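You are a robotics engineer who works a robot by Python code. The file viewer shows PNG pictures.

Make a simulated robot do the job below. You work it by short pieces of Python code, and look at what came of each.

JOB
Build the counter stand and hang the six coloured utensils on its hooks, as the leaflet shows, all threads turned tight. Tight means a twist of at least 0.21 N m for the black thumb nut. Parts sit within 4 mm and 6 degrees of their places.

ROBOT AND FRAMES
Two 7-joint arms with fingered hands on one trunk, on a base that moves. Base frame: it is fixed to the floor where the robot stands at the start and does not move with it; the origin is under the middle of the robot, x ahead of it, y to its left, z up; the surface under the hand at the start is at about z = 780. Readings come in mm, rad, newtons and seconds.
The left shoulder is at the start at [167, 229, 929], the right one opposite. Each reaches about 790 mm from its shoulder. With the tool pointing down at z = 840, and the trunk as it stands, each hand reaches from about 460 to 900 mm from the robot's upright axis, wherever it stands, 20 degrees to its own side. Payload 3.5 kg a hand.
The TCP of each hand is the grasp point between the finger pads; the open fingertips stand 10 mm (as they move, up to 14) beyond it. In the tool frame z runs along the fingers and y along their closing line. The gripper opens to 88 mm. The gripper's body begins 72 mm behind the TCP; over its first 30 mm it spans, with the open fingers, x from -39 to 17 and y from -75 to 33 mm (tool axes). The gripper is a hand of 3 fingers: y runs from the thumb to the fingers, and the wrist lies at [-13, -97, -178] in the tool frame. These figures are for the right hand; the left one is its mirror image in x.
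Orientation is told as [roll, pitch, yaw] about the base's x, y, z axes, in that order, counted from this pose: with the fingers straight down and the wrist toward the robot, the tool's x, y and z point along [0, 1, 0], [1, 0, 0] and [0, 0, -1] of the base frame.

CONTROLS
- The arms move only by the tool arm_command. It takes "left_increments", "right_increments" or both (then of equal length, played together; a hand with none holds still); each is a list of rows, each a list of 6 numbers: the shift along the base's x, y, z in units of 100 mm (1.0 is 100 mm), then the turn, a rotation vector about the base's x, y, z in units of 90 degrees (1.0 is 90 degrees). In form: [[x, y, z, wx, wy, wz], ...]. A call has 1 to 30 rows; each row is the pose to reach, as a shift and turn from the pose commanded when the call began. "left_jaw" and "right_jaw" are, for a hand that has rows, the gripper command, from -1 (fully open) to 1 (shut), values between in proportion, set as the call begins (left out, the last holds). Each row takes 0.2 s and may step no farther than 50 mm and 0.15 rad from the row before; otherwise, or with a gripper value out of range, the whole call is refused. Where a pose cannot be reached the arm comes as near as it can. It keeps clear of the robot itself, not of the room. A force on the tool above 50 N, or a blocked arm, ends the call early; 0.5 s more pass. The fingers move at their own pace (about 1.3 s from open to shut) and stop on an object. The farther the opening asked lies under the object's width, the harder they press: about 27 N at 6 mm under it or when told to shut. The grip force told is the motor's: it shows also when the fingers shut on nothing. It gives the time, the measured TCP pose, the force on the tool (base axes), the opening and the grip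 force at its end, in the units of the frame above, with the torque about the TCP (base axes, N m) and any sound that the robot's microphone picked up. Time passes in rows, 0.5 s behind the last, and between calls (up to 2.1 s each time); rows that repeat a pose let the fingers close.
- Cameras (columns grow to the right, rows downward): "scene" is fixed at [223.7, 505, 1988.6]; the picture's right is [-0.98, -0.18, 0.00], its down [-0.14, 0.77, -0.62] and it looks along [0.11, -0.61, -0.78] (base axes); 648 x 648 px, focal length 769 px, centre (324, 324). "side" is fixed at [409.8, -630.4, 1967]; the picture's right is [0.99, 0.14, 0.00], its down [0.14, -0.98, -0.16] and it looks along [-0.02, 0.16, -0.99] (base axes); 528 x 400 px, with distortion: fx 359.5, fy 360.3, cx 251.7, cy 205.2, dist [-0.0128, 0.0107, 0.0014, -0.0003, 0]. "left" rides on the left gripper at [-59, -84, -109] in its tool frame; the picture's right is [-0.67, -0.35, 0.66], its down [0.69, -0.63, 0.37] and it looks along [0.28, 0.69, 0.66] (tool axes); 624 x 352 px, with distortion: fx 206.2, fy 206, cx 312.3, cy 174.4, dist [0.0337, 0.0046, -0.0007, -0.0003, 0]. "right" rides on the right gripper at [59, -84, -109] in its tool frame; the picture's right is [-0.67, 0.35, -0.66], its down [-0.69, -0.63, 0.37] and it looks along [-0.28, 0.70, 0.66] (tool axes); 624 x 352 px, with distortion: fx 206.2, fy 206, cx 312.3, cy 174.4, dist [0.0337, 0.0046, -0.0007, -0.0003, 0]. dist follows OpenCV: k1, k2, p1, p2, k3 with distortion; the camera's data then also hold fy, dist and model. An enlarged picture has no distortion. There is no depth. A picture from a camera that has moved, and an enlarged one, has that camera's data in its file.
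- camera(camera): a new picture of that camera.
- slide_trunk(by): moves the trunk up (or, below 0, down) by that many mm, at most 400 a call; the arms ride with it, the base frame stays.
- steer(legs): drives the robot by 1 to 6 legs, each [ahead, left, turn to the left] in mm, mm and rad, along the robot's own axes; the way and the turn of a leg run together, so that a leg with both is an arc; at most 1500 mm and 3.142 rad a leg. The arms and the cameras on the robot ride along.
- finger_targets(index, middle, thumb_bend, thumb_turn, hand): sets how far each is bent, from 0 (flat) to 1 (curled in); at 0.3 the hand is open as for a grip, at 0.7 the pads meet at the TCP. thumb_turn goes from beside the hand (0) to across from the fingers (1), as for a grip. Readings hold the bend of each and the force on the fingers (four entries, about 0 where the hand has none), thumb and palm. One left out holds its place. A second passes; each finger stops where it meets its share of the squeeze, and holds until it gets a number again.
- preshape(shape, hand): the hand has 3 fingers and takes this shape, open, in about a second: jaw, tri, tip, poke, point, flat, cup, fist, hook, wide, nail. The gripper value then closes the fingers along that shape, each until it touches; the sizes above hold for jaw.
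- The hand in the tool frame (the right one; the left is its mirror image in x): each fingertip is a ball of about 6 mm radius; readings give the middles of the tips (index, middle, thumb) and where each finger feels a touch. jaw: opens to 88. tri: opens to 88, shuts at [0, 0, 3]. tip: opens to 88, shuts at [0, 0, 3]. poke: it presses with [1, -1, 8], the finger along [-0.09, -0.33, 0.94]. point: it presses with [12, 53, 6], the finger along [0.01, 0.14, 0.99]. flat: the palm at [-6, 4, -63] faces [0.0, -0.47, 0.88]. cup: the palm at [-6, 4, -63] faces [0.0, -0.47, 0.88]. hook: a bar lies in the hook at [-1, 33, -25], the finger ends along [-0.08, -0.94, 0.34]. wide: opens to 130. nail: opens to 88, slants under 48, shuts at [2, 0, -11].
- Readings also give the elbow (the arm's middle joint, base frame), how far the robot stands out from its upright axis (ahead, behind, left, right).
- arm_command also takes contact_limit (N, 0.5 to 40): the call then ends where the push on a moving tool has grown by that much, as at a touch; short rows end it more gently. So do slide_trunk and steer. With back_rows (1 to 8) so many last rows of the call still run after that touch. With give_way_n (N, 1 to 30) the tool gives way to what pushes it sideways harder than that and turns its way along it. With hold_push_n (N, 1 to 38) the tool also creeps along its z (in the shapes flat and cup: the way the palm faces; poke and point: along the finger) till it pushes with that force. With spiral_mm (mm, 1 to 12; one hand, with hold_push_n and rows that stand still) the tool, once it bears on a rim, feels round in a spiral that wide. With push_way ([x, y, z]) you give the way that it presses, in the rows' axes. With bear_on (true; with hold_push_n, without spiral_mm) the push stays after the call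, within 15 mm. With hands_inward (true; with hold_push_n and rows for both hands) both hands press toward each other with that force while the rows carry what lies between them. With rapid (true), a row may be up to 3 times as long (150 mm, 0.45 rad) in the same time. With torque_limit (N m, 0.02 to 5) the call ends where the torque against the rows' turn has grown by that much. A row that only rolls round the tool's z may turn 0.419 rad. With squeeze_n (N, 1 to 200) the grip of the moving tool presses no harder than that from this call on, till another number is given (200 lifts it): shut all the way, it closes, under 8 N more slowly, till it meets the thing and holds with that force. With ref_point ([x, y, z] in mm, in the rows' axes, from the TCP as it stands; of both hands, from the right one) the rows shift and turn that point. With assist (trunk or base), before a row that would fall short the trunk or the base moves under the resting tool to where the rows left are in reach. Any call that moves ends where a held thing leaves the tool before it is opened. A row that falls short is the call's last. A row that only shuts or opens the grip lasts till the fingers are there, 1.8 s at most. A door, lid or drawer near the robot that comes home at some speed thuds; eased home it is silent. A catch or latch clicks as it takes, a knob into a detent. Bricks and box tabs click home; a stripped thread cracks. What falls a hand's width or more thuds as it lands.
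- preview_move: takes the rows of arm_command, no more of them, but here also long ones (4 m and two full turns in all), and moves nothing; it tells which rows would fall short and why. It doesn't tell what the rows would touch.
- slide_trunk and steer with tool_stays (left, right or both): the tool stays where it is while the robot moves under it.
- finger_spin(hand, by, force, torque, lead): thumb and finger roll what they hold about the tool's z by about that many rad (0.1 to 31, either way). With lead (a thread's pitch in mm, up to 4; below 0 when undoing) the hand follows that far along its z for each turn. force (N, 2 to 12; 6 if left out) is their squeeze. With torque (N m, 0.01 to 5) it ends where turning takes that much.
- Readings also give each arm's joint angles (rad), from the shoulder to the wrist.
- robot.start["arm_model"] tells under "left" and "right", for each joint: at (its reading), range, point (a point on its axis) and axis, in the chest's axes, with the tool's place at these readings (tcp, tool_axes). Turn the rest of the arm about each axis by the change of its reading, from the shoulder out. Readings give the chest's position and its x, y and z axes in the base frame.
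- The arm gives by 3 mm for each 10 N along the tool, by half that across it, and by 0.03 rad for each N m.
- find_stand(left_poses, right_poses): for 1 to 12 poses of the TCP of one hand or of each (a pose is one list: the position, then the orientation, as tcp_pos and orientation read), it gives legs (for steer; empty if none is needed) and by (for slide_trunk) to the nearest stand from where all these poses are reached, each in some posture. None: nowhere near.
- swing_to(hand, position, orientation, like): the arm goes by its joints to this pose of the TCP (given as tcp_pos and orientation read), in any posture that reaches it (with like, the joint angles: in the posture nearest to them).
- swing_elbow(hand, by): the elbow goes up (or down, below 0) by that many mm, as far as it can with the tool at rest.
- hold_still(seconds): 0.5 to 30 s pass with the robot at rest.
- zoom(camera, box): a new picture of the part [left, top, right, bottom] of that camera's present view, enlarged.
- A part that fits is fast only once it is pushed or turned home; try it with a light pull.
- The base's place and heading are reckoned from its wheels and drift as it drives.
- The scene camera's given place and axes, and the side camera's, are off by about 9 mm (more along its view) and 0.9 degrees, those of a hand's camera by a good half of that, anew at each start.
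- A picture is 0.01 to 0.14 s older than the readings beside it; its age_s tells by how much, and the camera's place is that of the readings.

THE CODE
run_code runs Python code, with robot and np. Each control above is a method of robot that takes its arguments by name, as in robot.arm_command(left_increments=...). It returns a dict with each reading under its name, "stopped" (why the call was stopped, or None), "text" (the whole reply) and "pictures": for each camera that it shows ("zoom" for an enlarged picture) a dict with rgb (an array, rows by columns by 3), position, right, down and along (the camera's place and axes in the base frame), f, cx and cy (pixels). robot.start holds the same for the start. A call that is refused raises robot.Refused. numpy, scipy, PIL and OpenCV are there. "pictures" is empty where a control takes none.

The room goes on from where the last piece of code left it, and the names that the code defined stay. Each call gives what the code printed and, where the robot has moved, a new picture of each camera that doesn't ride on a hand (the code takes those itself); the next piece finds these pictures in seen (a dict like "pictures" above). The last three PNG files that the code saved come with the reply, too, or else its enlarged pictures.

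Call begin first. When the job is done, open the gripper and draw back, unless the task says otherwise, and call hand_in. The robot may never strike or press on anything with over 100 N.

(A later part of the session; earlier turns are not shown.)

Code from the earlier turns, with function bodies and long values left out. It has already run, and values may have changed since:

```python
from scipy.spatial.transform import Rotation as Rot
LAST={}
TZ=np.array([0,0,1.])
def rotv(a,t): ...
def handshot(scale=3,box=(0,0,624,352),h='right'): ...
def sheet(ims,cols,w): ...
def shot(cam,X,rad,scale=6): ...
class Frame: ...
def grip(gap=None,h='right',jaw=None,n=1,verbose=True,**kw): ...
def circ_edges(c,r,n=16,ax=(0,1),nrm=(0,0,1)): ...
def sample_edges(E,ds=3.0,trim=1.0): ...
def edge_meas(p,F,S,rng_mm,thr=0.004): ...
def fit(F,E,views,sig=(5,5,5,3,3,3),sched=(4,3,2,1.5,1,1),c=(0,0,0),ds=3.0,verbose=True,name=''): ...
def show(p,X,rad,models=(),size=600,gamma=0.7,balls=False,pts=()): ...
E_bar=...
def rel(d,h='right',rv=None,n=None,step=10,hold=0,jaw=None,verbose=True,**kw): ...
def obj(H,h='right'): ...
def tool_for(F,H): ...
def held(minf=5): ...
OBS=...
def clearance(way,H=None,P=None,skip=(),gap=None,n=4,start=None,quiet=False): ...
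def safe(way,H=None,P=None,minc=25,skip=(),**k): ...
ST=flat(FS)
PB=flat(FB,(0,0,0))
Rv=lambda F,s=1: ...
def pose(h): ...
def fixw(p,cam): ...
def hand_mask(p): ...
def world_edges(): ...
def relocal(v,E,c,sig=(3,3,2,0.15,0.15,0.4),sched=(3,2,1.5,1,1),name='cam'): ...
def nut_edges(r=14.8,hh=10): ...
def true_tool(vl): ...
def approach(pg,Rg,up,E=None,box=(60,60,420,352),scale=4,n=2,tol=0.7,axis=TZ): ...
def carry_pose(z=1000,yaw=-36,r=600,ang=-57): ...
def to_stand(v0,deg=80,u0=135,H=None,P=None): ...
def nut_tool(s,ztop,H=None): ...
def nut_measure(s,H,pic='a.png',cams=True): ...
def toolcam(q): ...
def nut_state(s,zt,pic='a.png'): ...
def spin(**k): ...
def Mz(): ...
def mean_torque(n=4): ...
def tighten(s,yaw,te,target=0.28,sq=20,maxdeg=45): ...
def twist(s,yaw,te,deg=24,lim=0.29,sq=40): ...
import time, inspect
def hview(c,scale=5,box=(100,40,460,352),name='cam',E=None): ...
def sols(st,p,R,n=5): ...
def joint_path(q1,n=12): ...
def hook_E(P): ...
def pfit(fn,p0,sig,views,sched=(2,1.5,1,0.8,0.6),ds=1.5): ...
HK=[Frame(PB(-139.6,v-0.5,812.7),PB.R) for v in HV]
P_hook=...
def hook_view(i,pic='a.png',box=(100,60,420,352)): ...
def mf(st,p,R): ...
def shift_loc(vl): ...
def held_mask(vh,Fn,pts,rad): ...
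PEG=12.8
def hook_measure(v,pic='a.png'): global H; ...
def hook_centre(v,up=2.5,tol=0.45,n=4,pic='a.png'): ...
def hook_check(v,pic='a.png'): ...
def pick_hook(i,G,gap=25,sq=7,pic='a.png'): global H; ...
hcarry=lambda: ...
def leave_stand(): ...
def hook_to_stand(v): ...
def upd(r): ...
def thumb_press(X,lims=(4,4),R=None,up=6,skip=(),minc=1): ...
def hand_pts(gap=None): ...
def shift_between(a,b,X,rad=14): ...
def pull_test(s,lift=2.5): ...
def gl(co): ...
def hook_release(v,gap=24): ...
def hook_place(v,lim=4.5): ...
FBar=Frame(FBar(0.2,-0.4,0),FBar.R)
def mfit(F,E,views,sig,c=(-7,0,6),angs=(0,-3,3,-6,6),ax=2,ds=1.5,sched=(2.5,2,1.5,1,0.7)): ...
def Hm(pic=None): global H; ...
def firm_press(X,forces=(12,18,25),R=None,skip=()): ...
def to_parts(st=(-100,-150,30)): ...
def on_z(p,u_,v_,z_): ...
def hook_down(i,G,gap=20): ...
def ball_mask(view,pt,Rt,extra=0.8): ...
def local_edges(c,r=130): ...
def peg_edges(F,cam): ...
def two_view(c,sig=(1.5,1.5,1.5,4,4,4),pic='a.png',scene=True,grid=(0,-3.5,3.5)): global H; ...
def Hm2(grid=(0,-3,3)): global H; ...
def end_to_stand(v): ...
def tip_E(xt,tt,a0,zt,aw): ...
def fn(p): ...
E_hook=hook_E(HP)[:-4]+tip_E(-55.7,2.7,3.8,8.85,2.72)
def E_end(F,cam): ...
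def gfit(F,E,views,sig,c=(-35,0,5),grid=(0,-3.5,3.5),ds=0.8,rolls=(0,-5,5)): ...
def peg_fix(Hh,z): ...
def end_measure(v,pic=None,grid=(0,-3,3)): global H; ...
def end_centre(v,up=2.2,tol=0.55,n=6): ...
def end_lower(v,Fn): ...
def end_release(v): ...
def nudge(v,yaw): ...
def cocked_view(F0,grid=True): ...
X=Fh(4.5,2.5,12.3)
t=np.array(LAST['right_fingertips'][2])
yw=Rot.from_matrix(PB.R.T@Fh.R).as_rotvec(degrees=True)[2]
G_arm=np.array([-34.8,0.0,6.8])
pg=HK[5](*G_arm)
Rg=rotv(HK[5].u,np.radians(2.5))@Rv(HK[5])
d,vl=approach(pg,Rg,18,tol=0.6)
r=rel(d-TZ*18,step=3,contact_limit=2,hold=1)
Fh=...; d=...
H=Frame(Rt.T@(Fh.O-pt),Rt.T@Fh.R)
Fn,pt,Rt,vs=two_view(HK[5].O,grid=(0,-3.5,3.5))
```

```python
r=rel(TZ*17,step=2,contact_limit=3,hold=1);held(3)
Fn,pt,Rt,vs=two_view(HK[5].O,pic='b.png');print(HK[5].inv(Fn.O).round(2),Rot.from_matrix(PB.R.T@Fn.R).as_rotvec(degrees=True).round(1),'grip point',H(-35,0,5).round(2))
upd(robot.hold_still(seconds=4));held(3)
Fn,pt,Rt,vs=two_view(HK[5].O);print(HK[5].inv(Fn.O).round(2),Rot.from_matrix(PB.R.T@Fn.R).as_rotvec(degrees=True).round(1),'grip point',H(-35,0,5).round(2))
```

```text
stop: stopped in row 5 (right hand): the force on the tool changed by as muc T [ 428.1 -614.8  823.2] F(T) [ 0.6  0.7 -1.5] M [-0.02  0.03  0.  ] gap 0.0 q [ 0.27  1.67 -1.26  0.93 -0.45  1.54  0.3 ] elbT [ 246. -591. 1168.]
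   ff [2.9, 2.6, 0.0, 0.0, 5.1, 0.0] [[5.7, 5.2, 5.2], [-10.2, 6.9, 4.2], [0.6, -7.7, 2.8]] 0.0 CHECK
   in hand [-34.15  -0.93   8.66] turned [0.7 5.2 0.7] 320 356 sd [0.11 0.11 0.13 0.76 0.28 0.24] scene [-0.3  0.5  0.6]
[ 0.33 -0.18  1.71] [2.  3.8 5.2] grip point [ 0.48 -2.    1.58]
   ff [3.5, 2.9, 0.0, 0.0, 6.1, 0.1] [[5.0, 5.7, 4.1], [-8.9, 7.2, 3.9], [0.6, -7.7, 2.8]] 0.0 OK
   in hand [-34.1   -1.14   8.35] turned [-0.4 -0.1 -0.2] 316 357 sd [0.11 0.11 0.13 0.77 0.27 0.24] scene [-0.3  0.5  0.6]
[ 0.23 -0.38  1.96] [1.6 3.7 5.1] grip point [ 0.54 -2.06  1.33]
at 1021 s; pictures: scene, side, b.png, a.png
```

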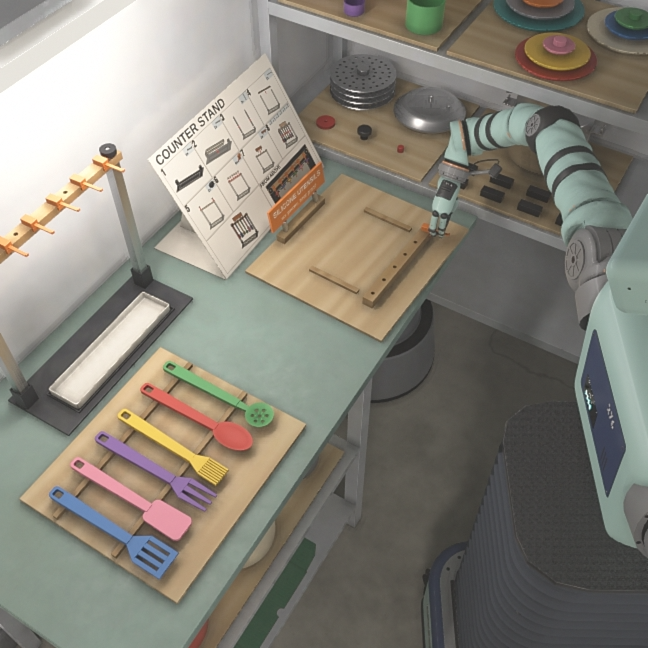

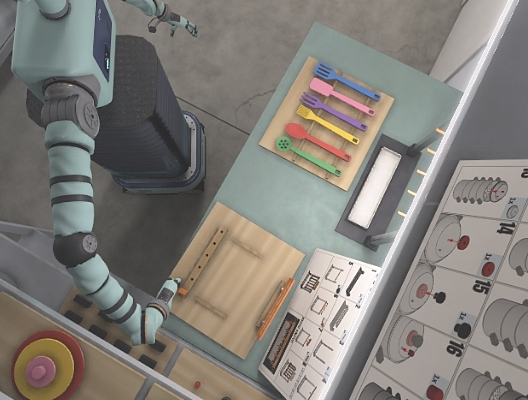

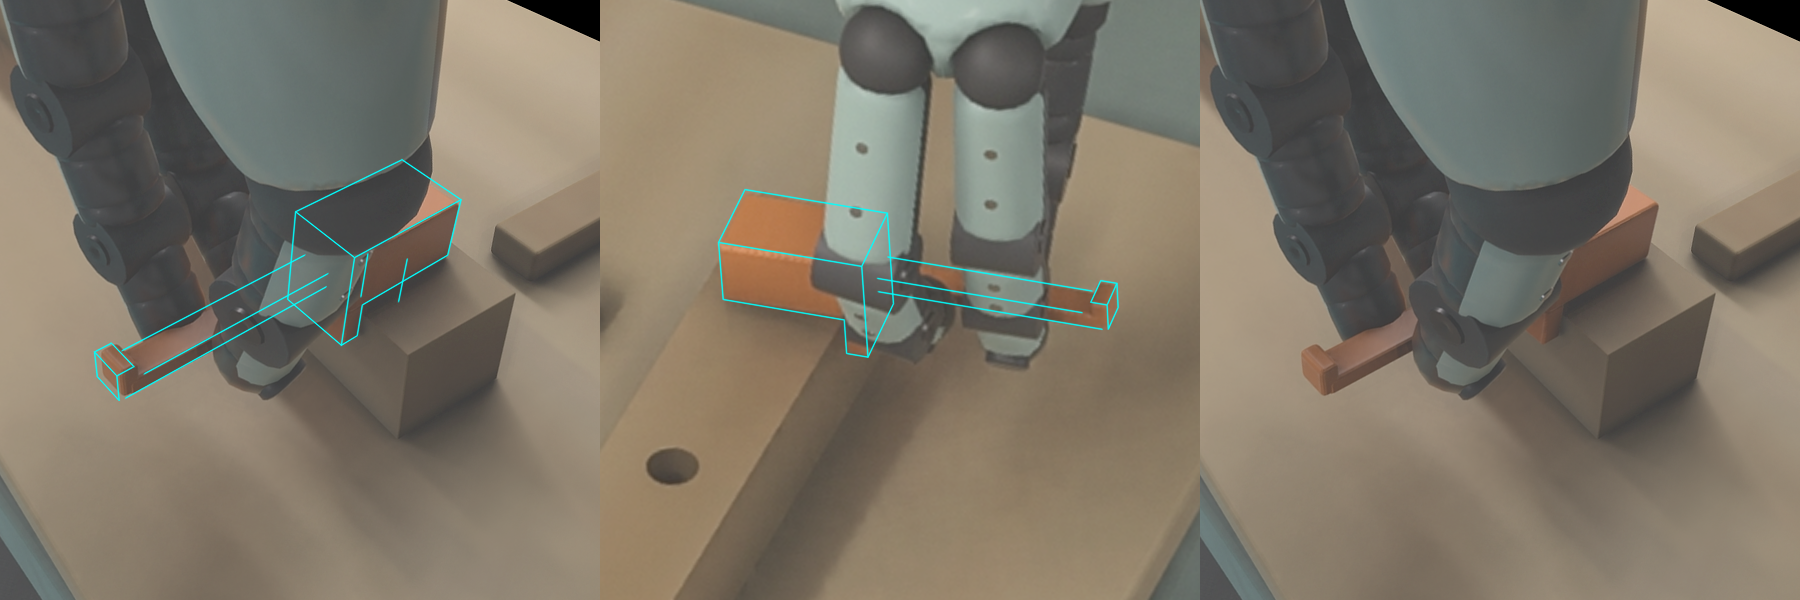

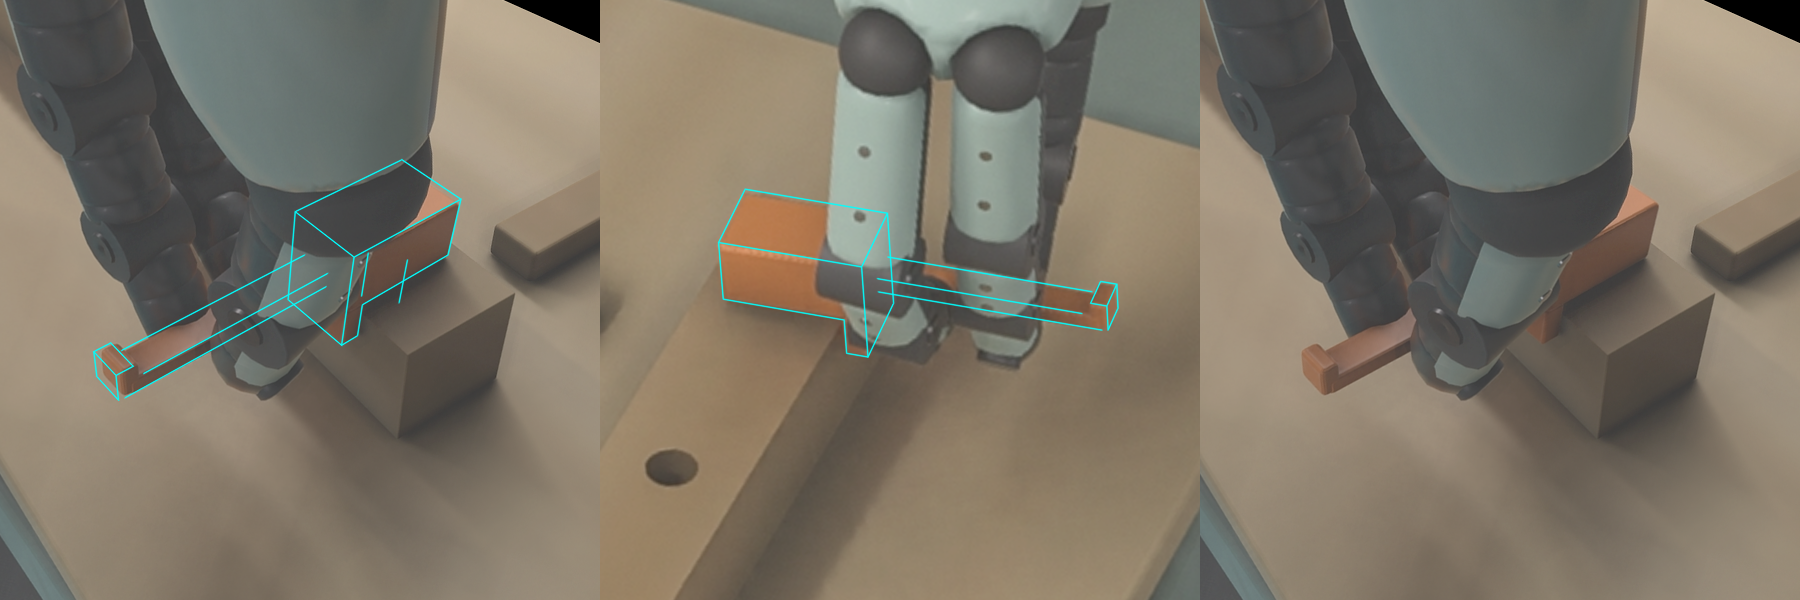

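```python
F5=Frame(PB(-139.6,-110.5,812.7),PB.R)
for k in range(7):
    o_=F5.inv(Fn.O);rv=Rot.from_matrix(F5.R.T@Fn.R).as_rotvec(degrees=True);print(k,o_.round(2),rv.round(1),'grip point',H(-35,0,5).round(2),LAST['right_finger forces'])
    if o_[2]>15.5: break
    rv[0]=0;big=np.abs(rv).max()>2.5
    r=rel(PB.R@np.array([-0.5*o_[0],-0.5*o_[1],0.5 if big else 4.5]),rv=-(PB.R@rv),ref_point=Fn(0,0,-5)-pt,n=3,hold=1,contact_limit=2.5,verbose=False)
    if r['stopped']: print(r['stopped'])
    Fn,pt,Rt,vs=two_view(HK[5].O,grid=(0,-3,3))
    if not held(3) and not r['stopped']: break
```

```text
0 [ 0.25 -0.37  1.96] [1.6 3.7 5.1] grip point [ 0.54 -2.06  1.33] [3.5, 2.9, 0.0, 0.0, 6.1, 0.1]
   in hand [-33.99  -1.06   8.17] turned [-0.1 -0.   0.1] 292 351 sd [0.13 0.12 0.14 0.89 0.31 0.24] scene [-0.3  0.6  0.7]
   ff [3.7, 2.7, 0.0, 0.0, 6.2, 0.0] [[5.0, 5.7, 4.1], [-8.9, 7.2, 3.9], [0.6, -7.7, 2.8]] 0.0 OK
1 [0.86 1.78 2.92] [1.5 0.  0.4] grip point [ 0.65 -2.01  1.15] [3.7, 2.7, 0.0, 0.0, 6.2, 0.0]
   in hand [-33.29  -1.43   8.22] turned [-5.5  0.4  0.7] 319 357 sd [0.11 0.1  0.12 0.87 0.27 0.23] scene [-0.3  0.6  0.7]
   ff [3.3, 2.7, 0.0, 0.0, 5.7, 0.0] [[5.0, 5.7, 4.1], [-8.9, 7.2, 3.9], [-0.1, -8.0, 1.9]] 0.3 OK
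2 [-0.39 -0.17  7.98] [-4.1  0.3  1.1] grip point [ 1.31 -2.29  1.  ] [3.3, 2.7, 0.0, 0.0, 5.7, 0.0]
   in hand [-33.41  -0.82   9.77] turned [4.3 2.4 0.6] 320 364 sd [0.12 0.11 0.13 0.83 0.27 0.23] scene [-0.3  0.6  0.6]
   ff [3.2, 2.8, 0.0, 0.1, 5.8, 0.1] [[5.0, 5.7, 4.1], [-8.9, 7.2, 3.9], [-0.8, -7.8, 2.9]] 0.3 OK
3 [-0.07 -0.01 11.22] [0.1 2.2 0.2] grip point [ 0.81 -2.29  1.03] [3.2, 2.8, 0.0, 0.1, 5.8, 0.1]
   in hand [-34.58  -1.78  10.18] turned [-1.8 -0.  -1.9] 308 348 sd [0.11 0.11 0.12 0.77 0.25 0.22] scene [-0.3  0.5  0.6]
   ff [3.7, 2.3, 0.1, 0.0, 6.0, 0.0] [[5.0, 5.7, 4.1], [-9.0, 6.2, 3.8], [-0.1, -8.1, 1.6]] 0.3 OK
4 [-1.19 -0.84 16.33] [-1.8  0.3 -2.4] grip point [-0.3  -1.96  1.51] [3.7, 2.3, 0.1, 0.0, 6.0, 0.0]
at 1025 s; pictures: scene, side, a.png
```

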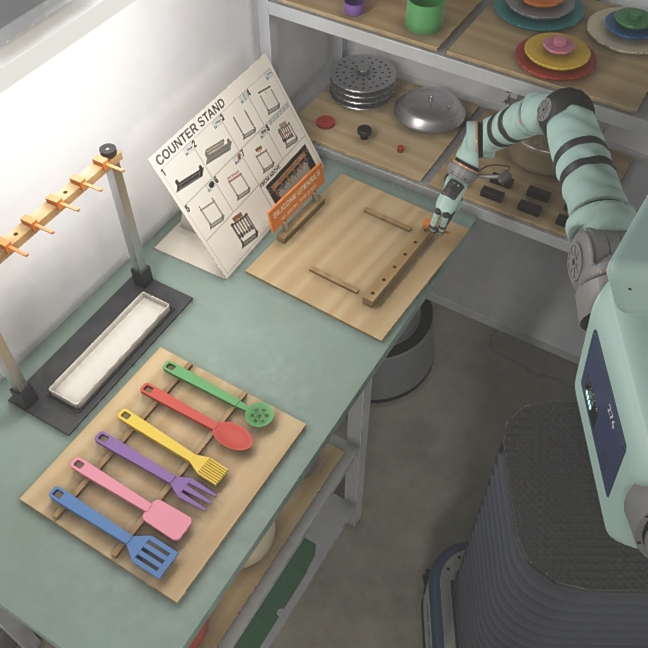

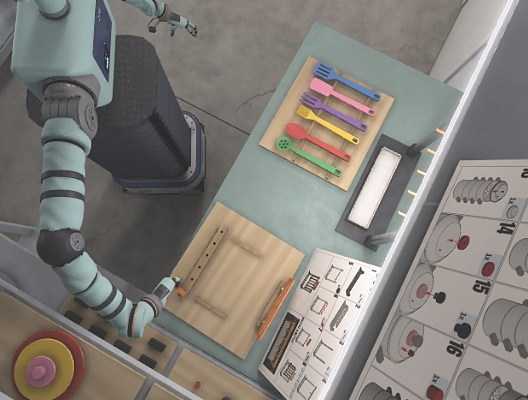

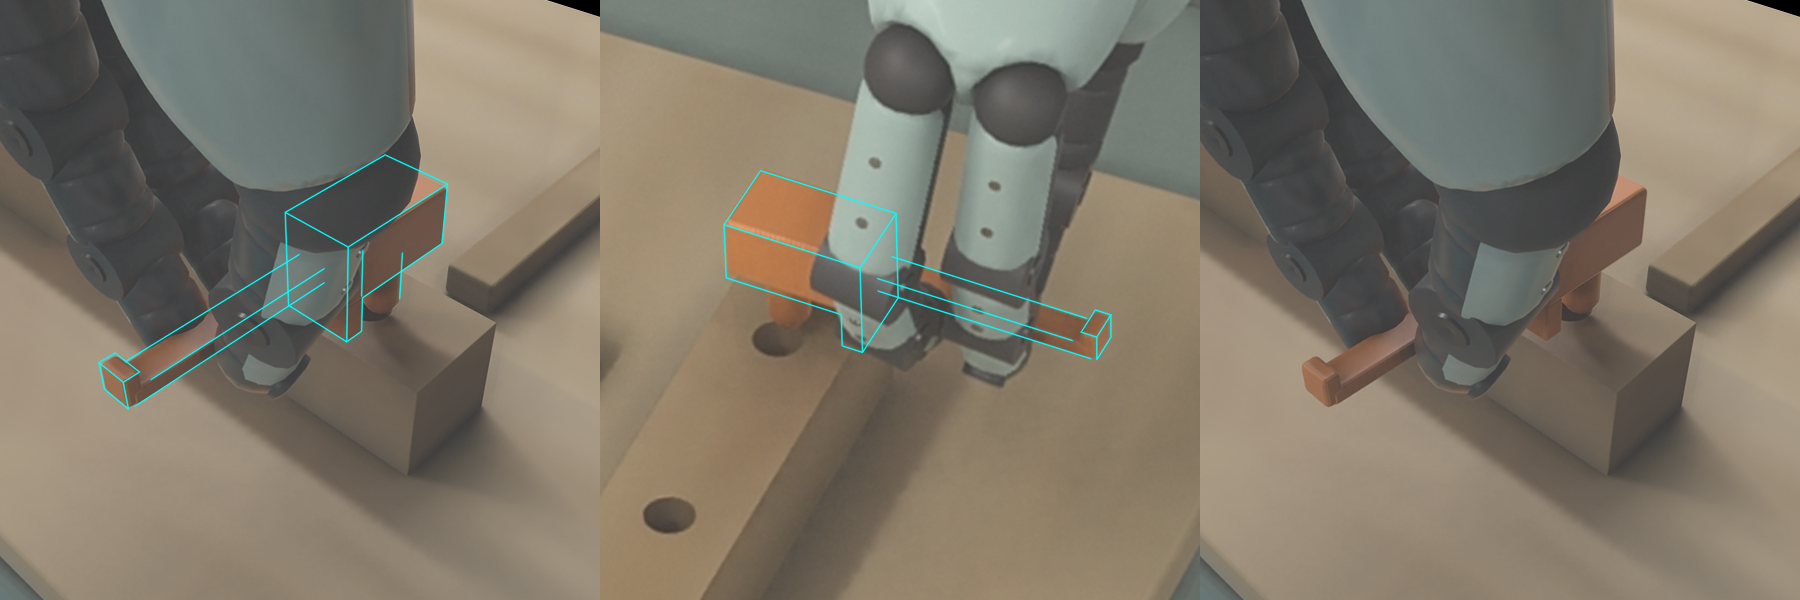

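```python
GP=np.array([0.4,-1.8,1.4])
OBS.pop('hooks')
v=145
end_to_stand(v)
e,rv,Fn,pt,vl=end_measure(v,'b.png')
pt,Rt=tool_for(Frame(FBar(0,v,PEG+12),FBar.R),H)
clearance([(pt,Rt)],H=H,P=P_hook);print(H(-35,0,5))
```

```text
ff [3.3, 2.0, 0.0, 0.0, 5.3, 0.0] [[5.1, 5.8, 2.8], [-9.6, 6.0, 3.9], [0.2, -8.8, 2.8]] 0.1 OK
drive clearance [('base/table', 92), ('utensils', 117), ('rack', 123), ('rail', 125)]
drive None [ 68.5 -65.3  81.9] [451.0, 255.0, 463.0, 591.0]
localize: peak 4.3, inliers 525/562, dz 0.5, sd [0.08 0.07 0.04] hand moved by [-2.6 -8.5  0. ] turn -0.10 base [ 65.4 -72.8  80.1]
drive clearance [('base/table', 22), ('arm87', 100), ('lamp', 105), ('utensils', 117)]
drive None [133.4 -76.4  80.3] [451.0, 258.0, 461.0, 593.0]
   ff [2.8, 2.9, 0.0, 0.0, 5.7, 0.0] [[5.4, 6.9, 3.7], [-9.1, 5.7, 3.6], [0.2, -8.8, 2.8]] 0.3 OK
   in hand [-34.64  -4.08  10.03] grip point [-0.39 -1.93  1.49] turned [ 1.4  0.  -4. ] 189 216
stop:  T [ 820.6  124.5 1161. ] F(T) [ 0.6 -0.1  0.2] M [ 0.04 -0.01  0.  ] gap 0.0 q [ 1.03  2.36 -1.22  1.45 -0.82  1.2   1.8 ] elbT [ 611. -173. 1331.]
   ff [3.0, 2.5, 0.1, 0.1, 5.6, 0.0] [[5.4, 6.9, 3.7], [-9.1, 5.7, 3.6], [0.2, -8.8, 2.8]] 0.0 OK
cam fit x [0.89 1.67 1.67 0.05 0.04 0.04] sd [0.37 0.15 0.28 0.03 0.06 0.03] inliers 1124 / 1290 [1290]
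   base shifted [-0.6 -2.   0. ]
t 1035.7 peg tip over hole [-48.26  -4.12  17.37] rot [-0.1  0.2 -1.1] peg in hand [-32.66  -5.53  23.06] tip fix [-0.16 -0.25 -0.33] 21 21 hole fix [0.11 0.08 0.  ] 7 score 146 block z 30.5
clearance [('postL', (5.5, 'held', np.float64(1.0))), ('top', (5.9, 'held', np.float64(1.0))), ('lamp', (42.3, 'hand15', np.float64(0.0))), ('hk87', (44.1, 'held', np.float64(0.9)))]
[-0.14 -1.81  1.36]
at 1036 s; pictures: scene, side, a.png, b.png
```

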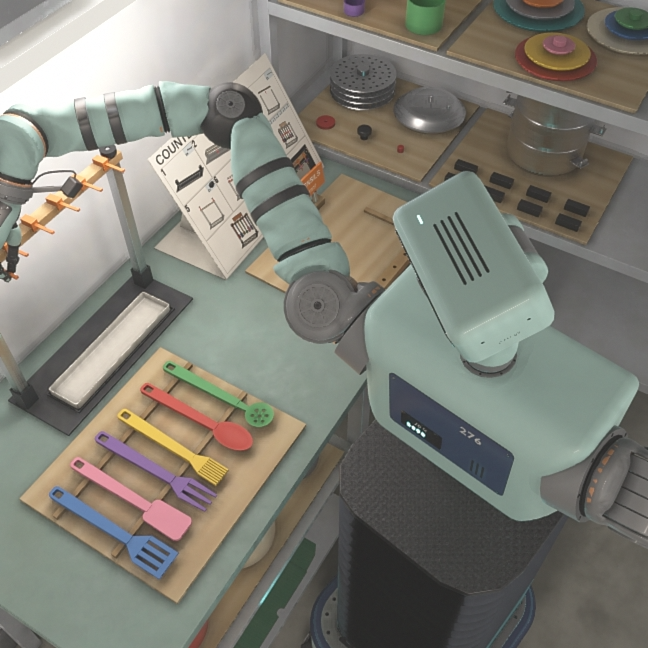

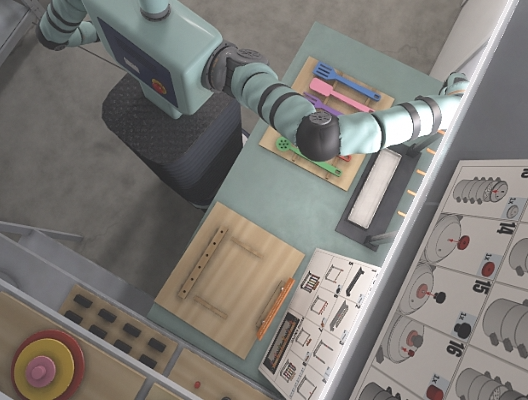

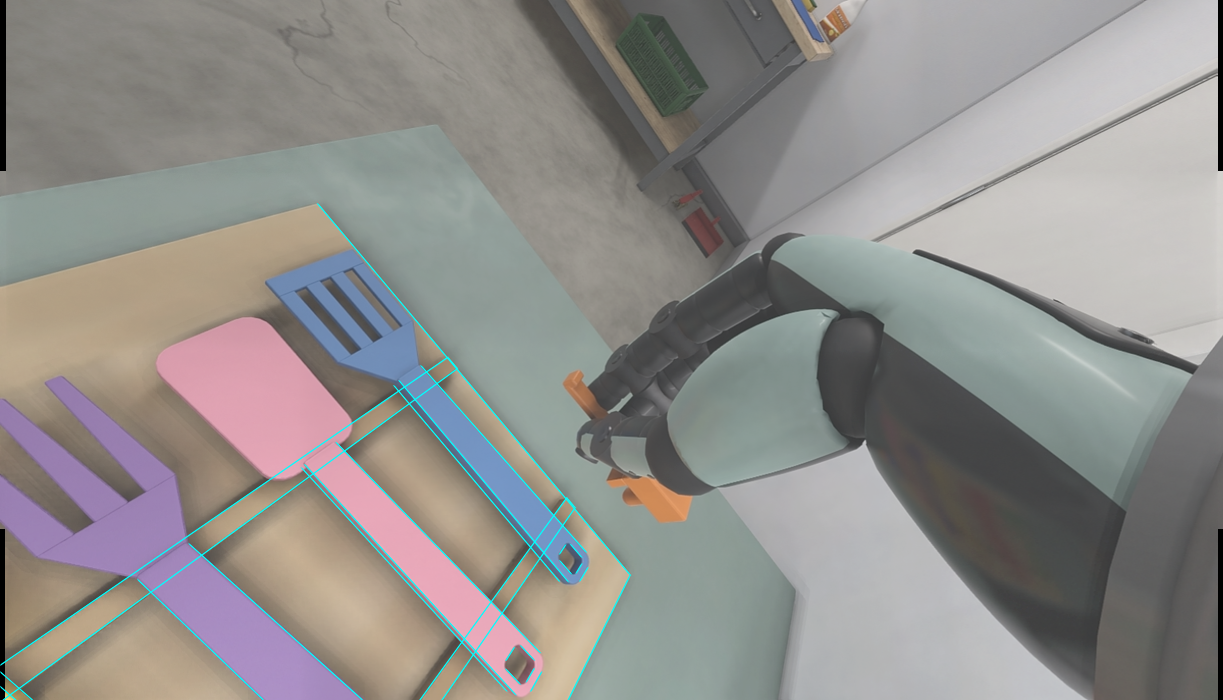

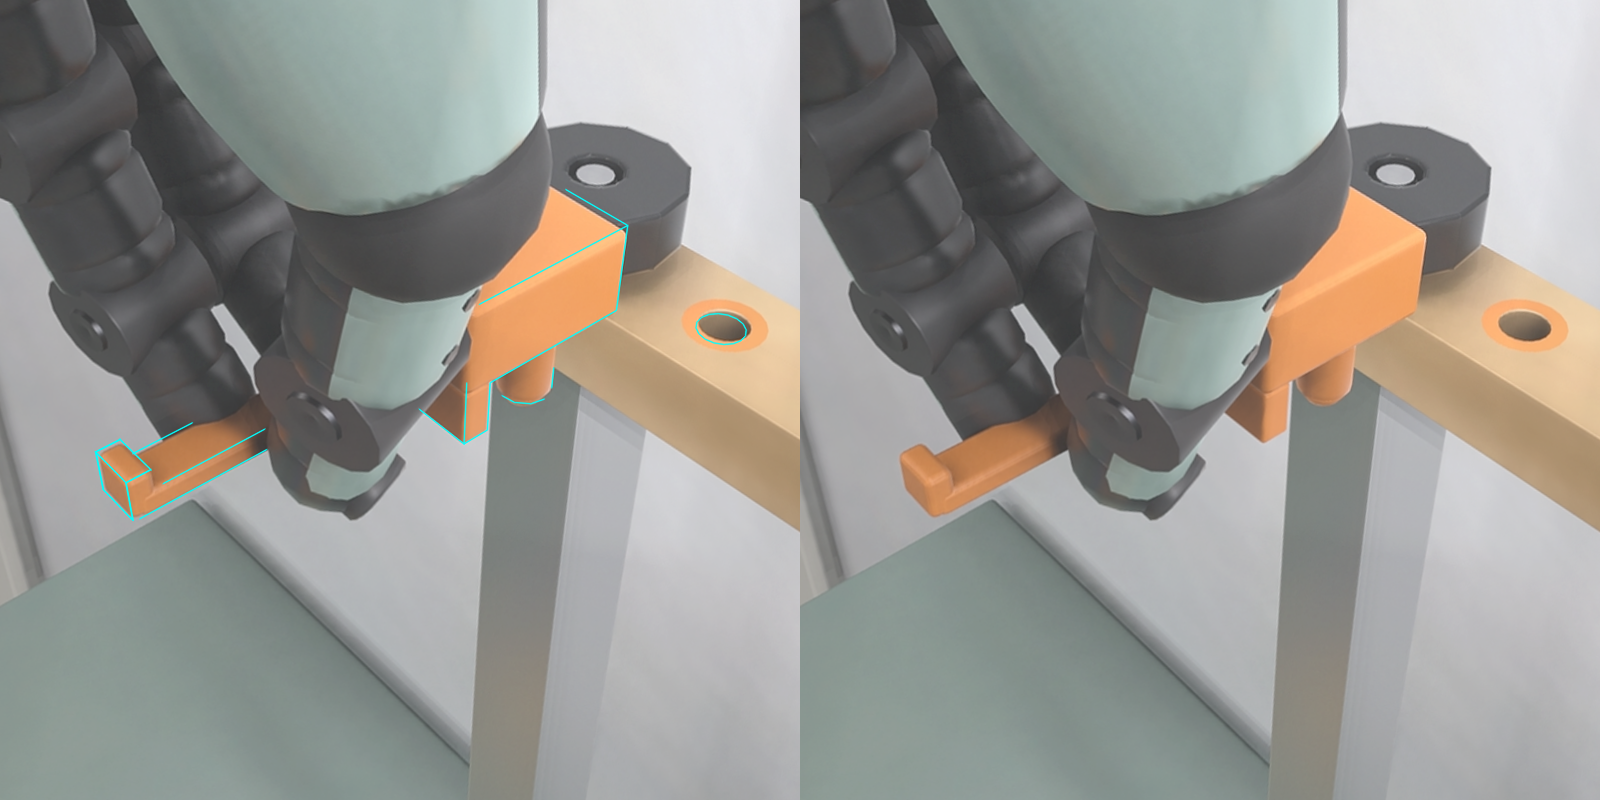

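```python
exec(inspect.getsource(E_end).replace('h=12.0','h=11.5'))
ptf,Rtf=tool_for(Frame(FBar(0,v,0),FBar.R),H)
for g in(2,16):
    hp=hand_pts(g);Q=np.array([FBar.inv(ptf+Rtf@x[:3]) for x in hp[:9]]);rr=np.hypot(Q[:,0]+0.2,Q[:,1]-171.9)-14.8;zz=np.maximum(Q[:,2]-15.2,0)
    print('gap',g,'to nut',(np.hypot(np.maximum(rr,0),zz)-hp[:9,3]).round(1))
e,rv,Fn,pt,vl=end_measure(v)
pt,Rt=tool_for(Frame(FBar(0,v-1,PEG+12),FBar.R),H)
safe([(pt,Rt)],H=H,P=P_hook,minc=2,step=20,hold=1);assert held(3)
e,rv,Fn,pt,vl=end_centre(v)
if np.hypot(e[0],e[1])<0.8:
    r=rel(-TZ*(e[2]+4.5)-FBar.R@np.array([e[0],e[1],0])*0.5,step=2.0,contact_limit=2.0,hold=1);held(3)
    e,rv,Fn,pt,vl=end_measure(v,'a.png')
```

```text
gap 2 to nut [23.6 10.9 25.8 21.   7.1 20.1 32.6 33.5 53.5]
gap 16 to nut [21.7  8.2 30.4 21.3  7.5 21.6 33.1 36.8 53.5]
t 1035.7 peg tip over hole [-48.    -3.7   17.14] rot [ 3.7 -0.2 -0.9] peg in hand [-32.92  -5.12  23.38] tip fix [ 0.02 -0.94 -0.64] 21 21 hole fix [0.09 0.07 0.  ] 6 score 129 block z 30.6
stop:  T [ 868.3  126.6 1155. ] F(T) [-0.4  1.1  0.5] M [-0.03 -0.01 -0.02] gap 0.0 q [ 0.93  2.18 -1.12  1.14 -0.95  1.4   1.67] elbT [ 632. -133. 1311.]
   ff [3.1, 2.5, 0.1, 0.0, 5.4, 0.0] [[5.4, 6.9, 3.7], [-9.1, 5.7, 3.6], [0.2, -8.8, 2.8]] 0.0 OK
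t 1037.3 peg tip over hole [-1.59 -2.   12.17] rot [-5.7  0.8 -0.4] peg in hand [-32.13  -5.72  23.06] tip fix [-0.3   0.09 -0.19] 21 21 hole fix [0.45 0.17 0.  ] 14 score 140 block z 25.1
t 1038.4 peg tip over hole [ 0.96 -0.02  2.44] rot [-6.1 -0.1 -0.7] peg in hand [-32.6   -5.98  22.4 ] tip fix [-0.21  0.14 -0.07] 21 21 hole fix [ 0.01 -0.01  0.  ] 11 score 144 block z 15.2
t 1038.8 peg tip over hole [-0.04  0.14  2.26] rot [-6.4 -0.5 -1. ] peg in hand [-32.76  -6.2   22.07] tip fix [-0.15  0.16  0.01] 21 21 hole fix [0.15 0.01 0.  ] 10 score 142 block z 15.0
stop:  T [ 868.   127.2 1137.5] F(T) [-0.4  0.7  0.1] M [ 0.03 -0.02  0.  ] gap 0.0 q [ 0.94  2.18 -1.18  1.17 -0.89  1.34  1.67] elbT [ 637. -133. 1309.]
   ff [3.6, 2.3, 0.0, 0.0, 5.9, 0.1] [[5.4, 6.9, 3.7], [-8.9, 6.0, 3.4], [1.0, -8.0, 3.7]] 0.0 OK
t 1040.8 peg tip over hole [1.23 0.19 0.97] rot [-3.4 -8.5 -1.1] peg in hand [-35.48  -5.75  17.59] tip fix [-0.06 -0.38 -0.32] 21 21 hole fix [0.01 0.16 0.  ] 13 score 132 block z 13.9
at 1041 s; pictures: scene, side, b.png, a.png
```

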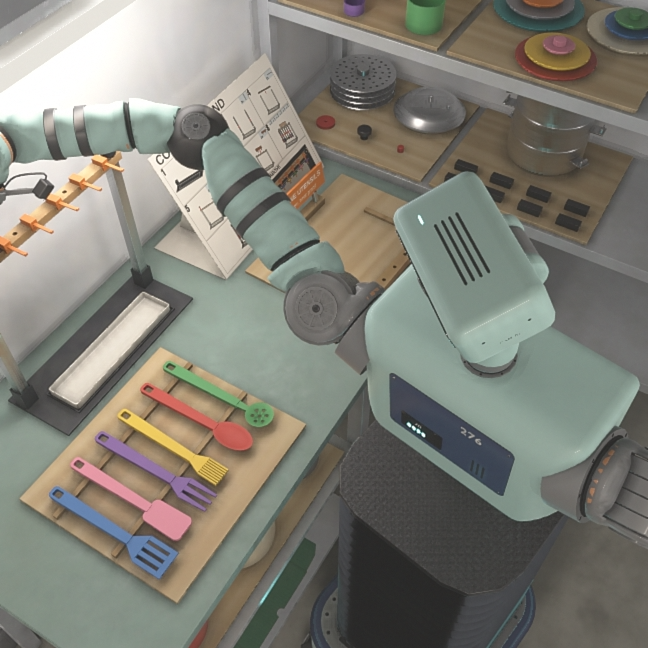

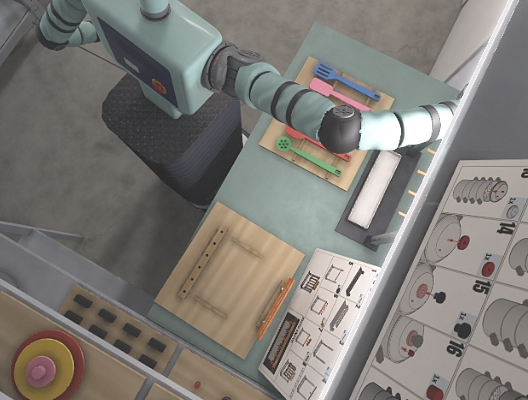

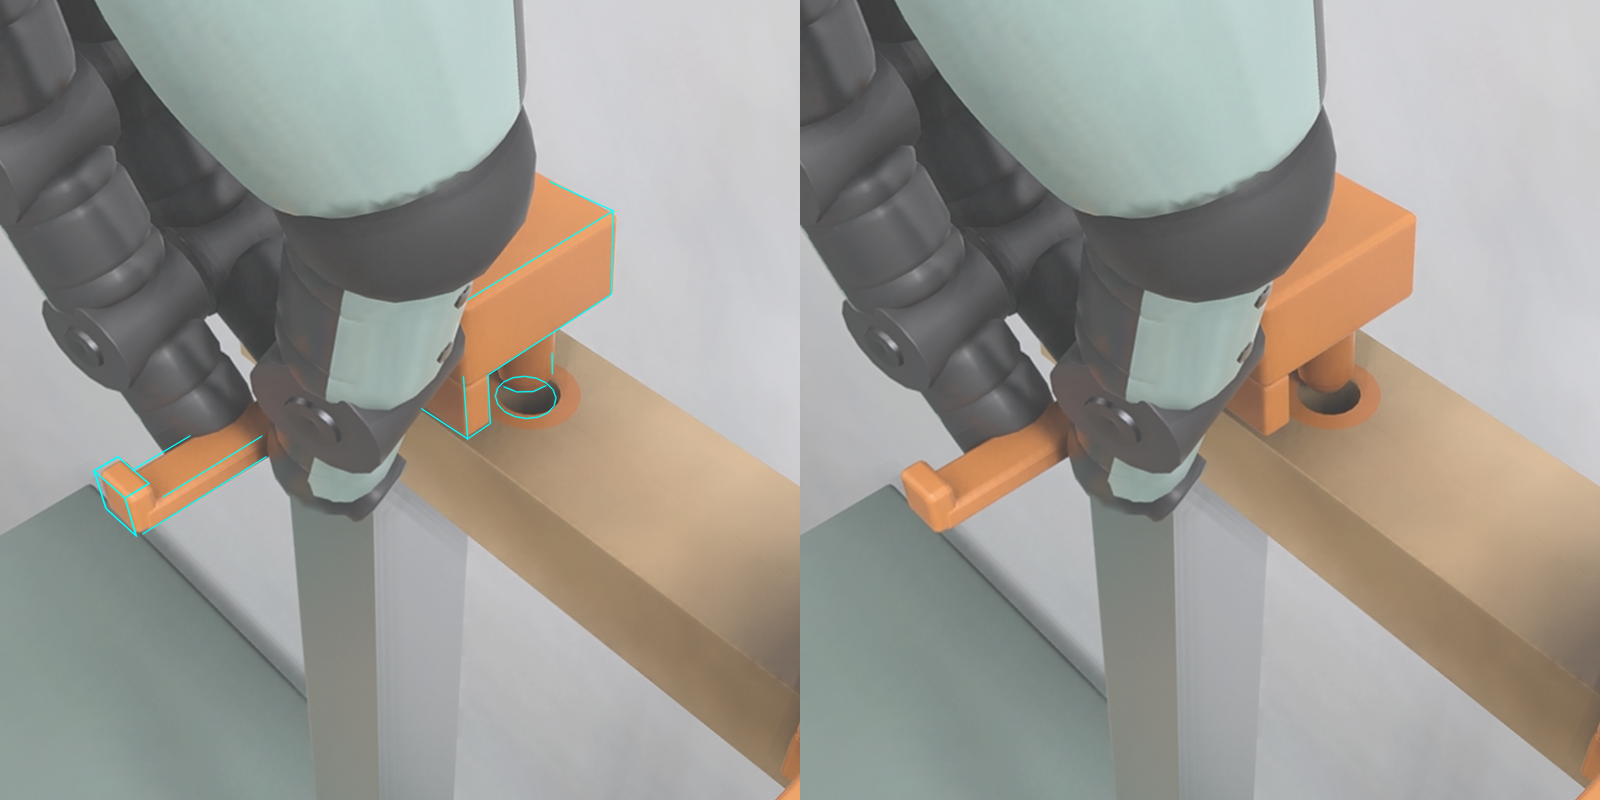

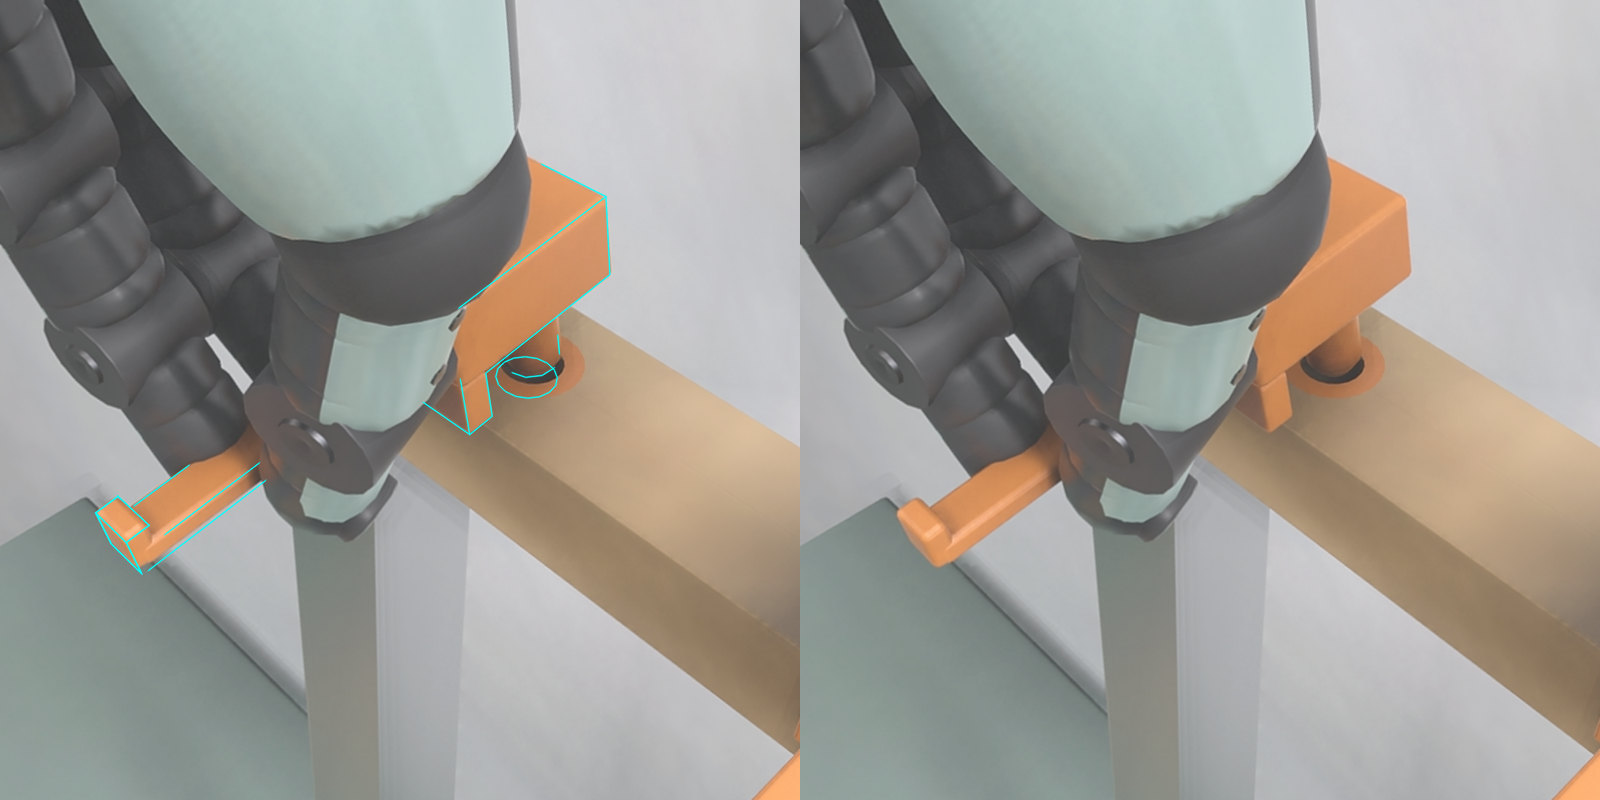

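```python
rs_=sorted({round(float(np.hypot(a[0],a[1]-145)),1) for a,b,_,_ in E_bar if np.hypot(a[0],a[1]-145)<9});print(rs_)
def near_arcs(Fg,cam):
    c=Fg.inv(cam['position']);a=c[:2]/np.linalg.norm(c[:2]);b=np.array([-a[1],a[0]]);b*=np.sign(b[0])
    return [e for r_ in(3.75,rs_[-1]*0.99) for e in circ_edges((0,0,0),r_,n=24) if ((e[0]+e[1])[:2]@(0.9*a+0.43*b))>0.3*r_]
GP=np.array([-0.2,-1.2,2.3])
def end_measure(v,pic=None,grid=(0,-3,3)):
    global H
    vh=hand_mask(fixw(handshot(5,(110,60,420,352)),'right'));z=toolcam(vh);z['occl']=None
    Hs=Frame(H.O+0.8*(GP-H(-35,0,5)),H.R);E=E_end(Hs,z)[:-5];H=gfit(Hs,E,[z],(.5,.5,.5,4,5,5),grid=grid,rolls=(0,))
    f,El=peg_fix(H,z);dt=f.O-H(0,0,-PEG)
    held_mask(vh,obj(H),P_hook[::2],5)
    vl=relocal(vh,world_edges(),ST(0,v,1125),sig=(3,3,3,.2,.2,.4),sched=(4,3,2,1.5,1,1),name=None)
    pt,Rt=true_tool(vl);Fn=Frame(pt+Rt@H.O,Rt@H.R);Fg=Frame(FBar(0,v,0),FBar.R)
    vl['occl']=None;Eh=near_arcs(Fg,vl);Fo=fit(Fg,Eh*2,[vl],sig=(1.5,1.5,1e-3,1e-3,1e-3,1e-3),sched=(1.3,1,0.8,0.6),ds=1,verbose=False);dh=Fg.inv(Fo.O) if Fo.n>=0.8*Fo.ntot else np.zeros(3)
    e=Fg.inv(pt+Rt@f.O)-dh;rv=Rot.from_matrix(Fg.R.T@Fn.R).as_rotvec(degrees=True)
    print('t',LAST['time_s'],'peg tip over hole',e.round(2),'rot',rv.round(1),'peg in hand',f.O.round(2),'tip fix',(H.R.T@dt).round(2),'hole fix',Fg.inv(Fo.O).round(2),Fo.n,Fo.ntot,'score',round(H.score),'block z %.1f'%Fg.inv(Fn.O)[2],'GP',H(-35,0,5).round(1))
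    if pic: X=Fn(-20,0,-3);sheet([show(vl,X,45,[(Fn,E),(Frame(pt+Rt@f.O,Rt@f.R),El),(Fo,Eh)],gamma=0.8,size=800),show(vl,X,45,gamma=0.8,size=800)],2,800).save(pic)
    return e,rv,Fn,pt,vl
e,rv,Fn,pt,vl=end_measure(v,'a.png')
rel(TZ*3+ST.R@np.array([-e[0],-e[1],0])*0.5,rv=-(FBar.R@(rv*[0.5,1,1])),ref_point=Fn(0,0,-PEG)-pt,n=3,hold=1);held(3)
e,rv,Fn,pt,vl=end_centre(v,up=1.8,tol=0.5)
if np.hypot(e[0],e[1])<0.7:
    r=rel(-TZ*(e[2]+2.5)-FBar.R@np.array([e[0],e[1],0])*0.5,step=2.0,contact_limit=2.0,hold=1);held(3)
    e,rv,Fn,pt,vl=end_measure(v,'c.png')
```

```text
[3.8, 6.4]
t 1040.8 peg tip over hole [1.52 0.64 0.69] rot [-3.3 -9.4 -1.8] peg in hand [-35.81  -5.54  17.87] tip fix [-0.22 -0.33 -0.38] hole fix [-0.03 -0.19 -0.  ] 36 44 score 136 block z 13.7 GP [-0.3 -1.   1.9]
stop:  T [ 870.3  125.9 1145.8] F(T) [-0.1  0.2  0. ] M [-0.01  0.01 -0.02] gap 0.1 q [ 0.92  2.05 -1.11  0.9  -0.96  1.66  1.52] elbT [ 651. -106. 1288.]
   ff [3.8, 2.1, 0.0, 0.0, 6.1, 0.0] [[5.4, 6.9, 3.7], [-10.6, 6.4, 4.6], [0.7, -7.8, 1.9]] 0.1 OK
t 1041.8 peg tip over hole [-1.78 -1.84 -3.42] rot [-8.2 11.2  1.2] peg in hand [-32.52  -6.98  23.98] tip fix [ 0.06 -0.06 -0.01] hole fix [0.78 0.37 0.  ] 40 40 score 138 block z 9.0 GP [-0.5 -1.   2. ]
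Traceback (most recent call last):
  File "code175", line 21, in <module>
    e,rv,Fn,pt,vl=end_centre(v,up=1.8,tol=0.5)
                  ~~~~~~~~~~^^^^^^^^^^^^^^^^^^
  File "code159", line 28, in end_centre
    rel(FBar.R@np.array([-e[0],-e[1],up-e[2]]),rv=-(FBar.R@rv) if np.abs(rv).max()>1.5 else None,ref_point=Fn(0,0,-PEG)-pt,n=1 if e[2]<8 else 2,hold=1,verbose=False)
    ~~~^^^^^^^^^^^^^^^^^^^^^^^^^^^^^^^^^^^^^^^^^^^^^^^^^^^^^^^^^^^^^^^^^^^^^^^^^^^^^^^^^^^^^^^^^^^^^^^^^^^^^^^^^^^^^^^^^^^^^^^^^^^^^^^^^^^^^^^^^^^^^^^^^^^^^^^^^^^^^^
  File "code31", line 11, in rel
    r=upd(robot.arm_command(**a,**kw))
          ~~~~~~~~~~~~~~~~~^^^^^^^^^^
Refused: row 1 steps farther than a row can; nothing moved
at 1042 s; pictures: scene, side, a.png, b.png
```

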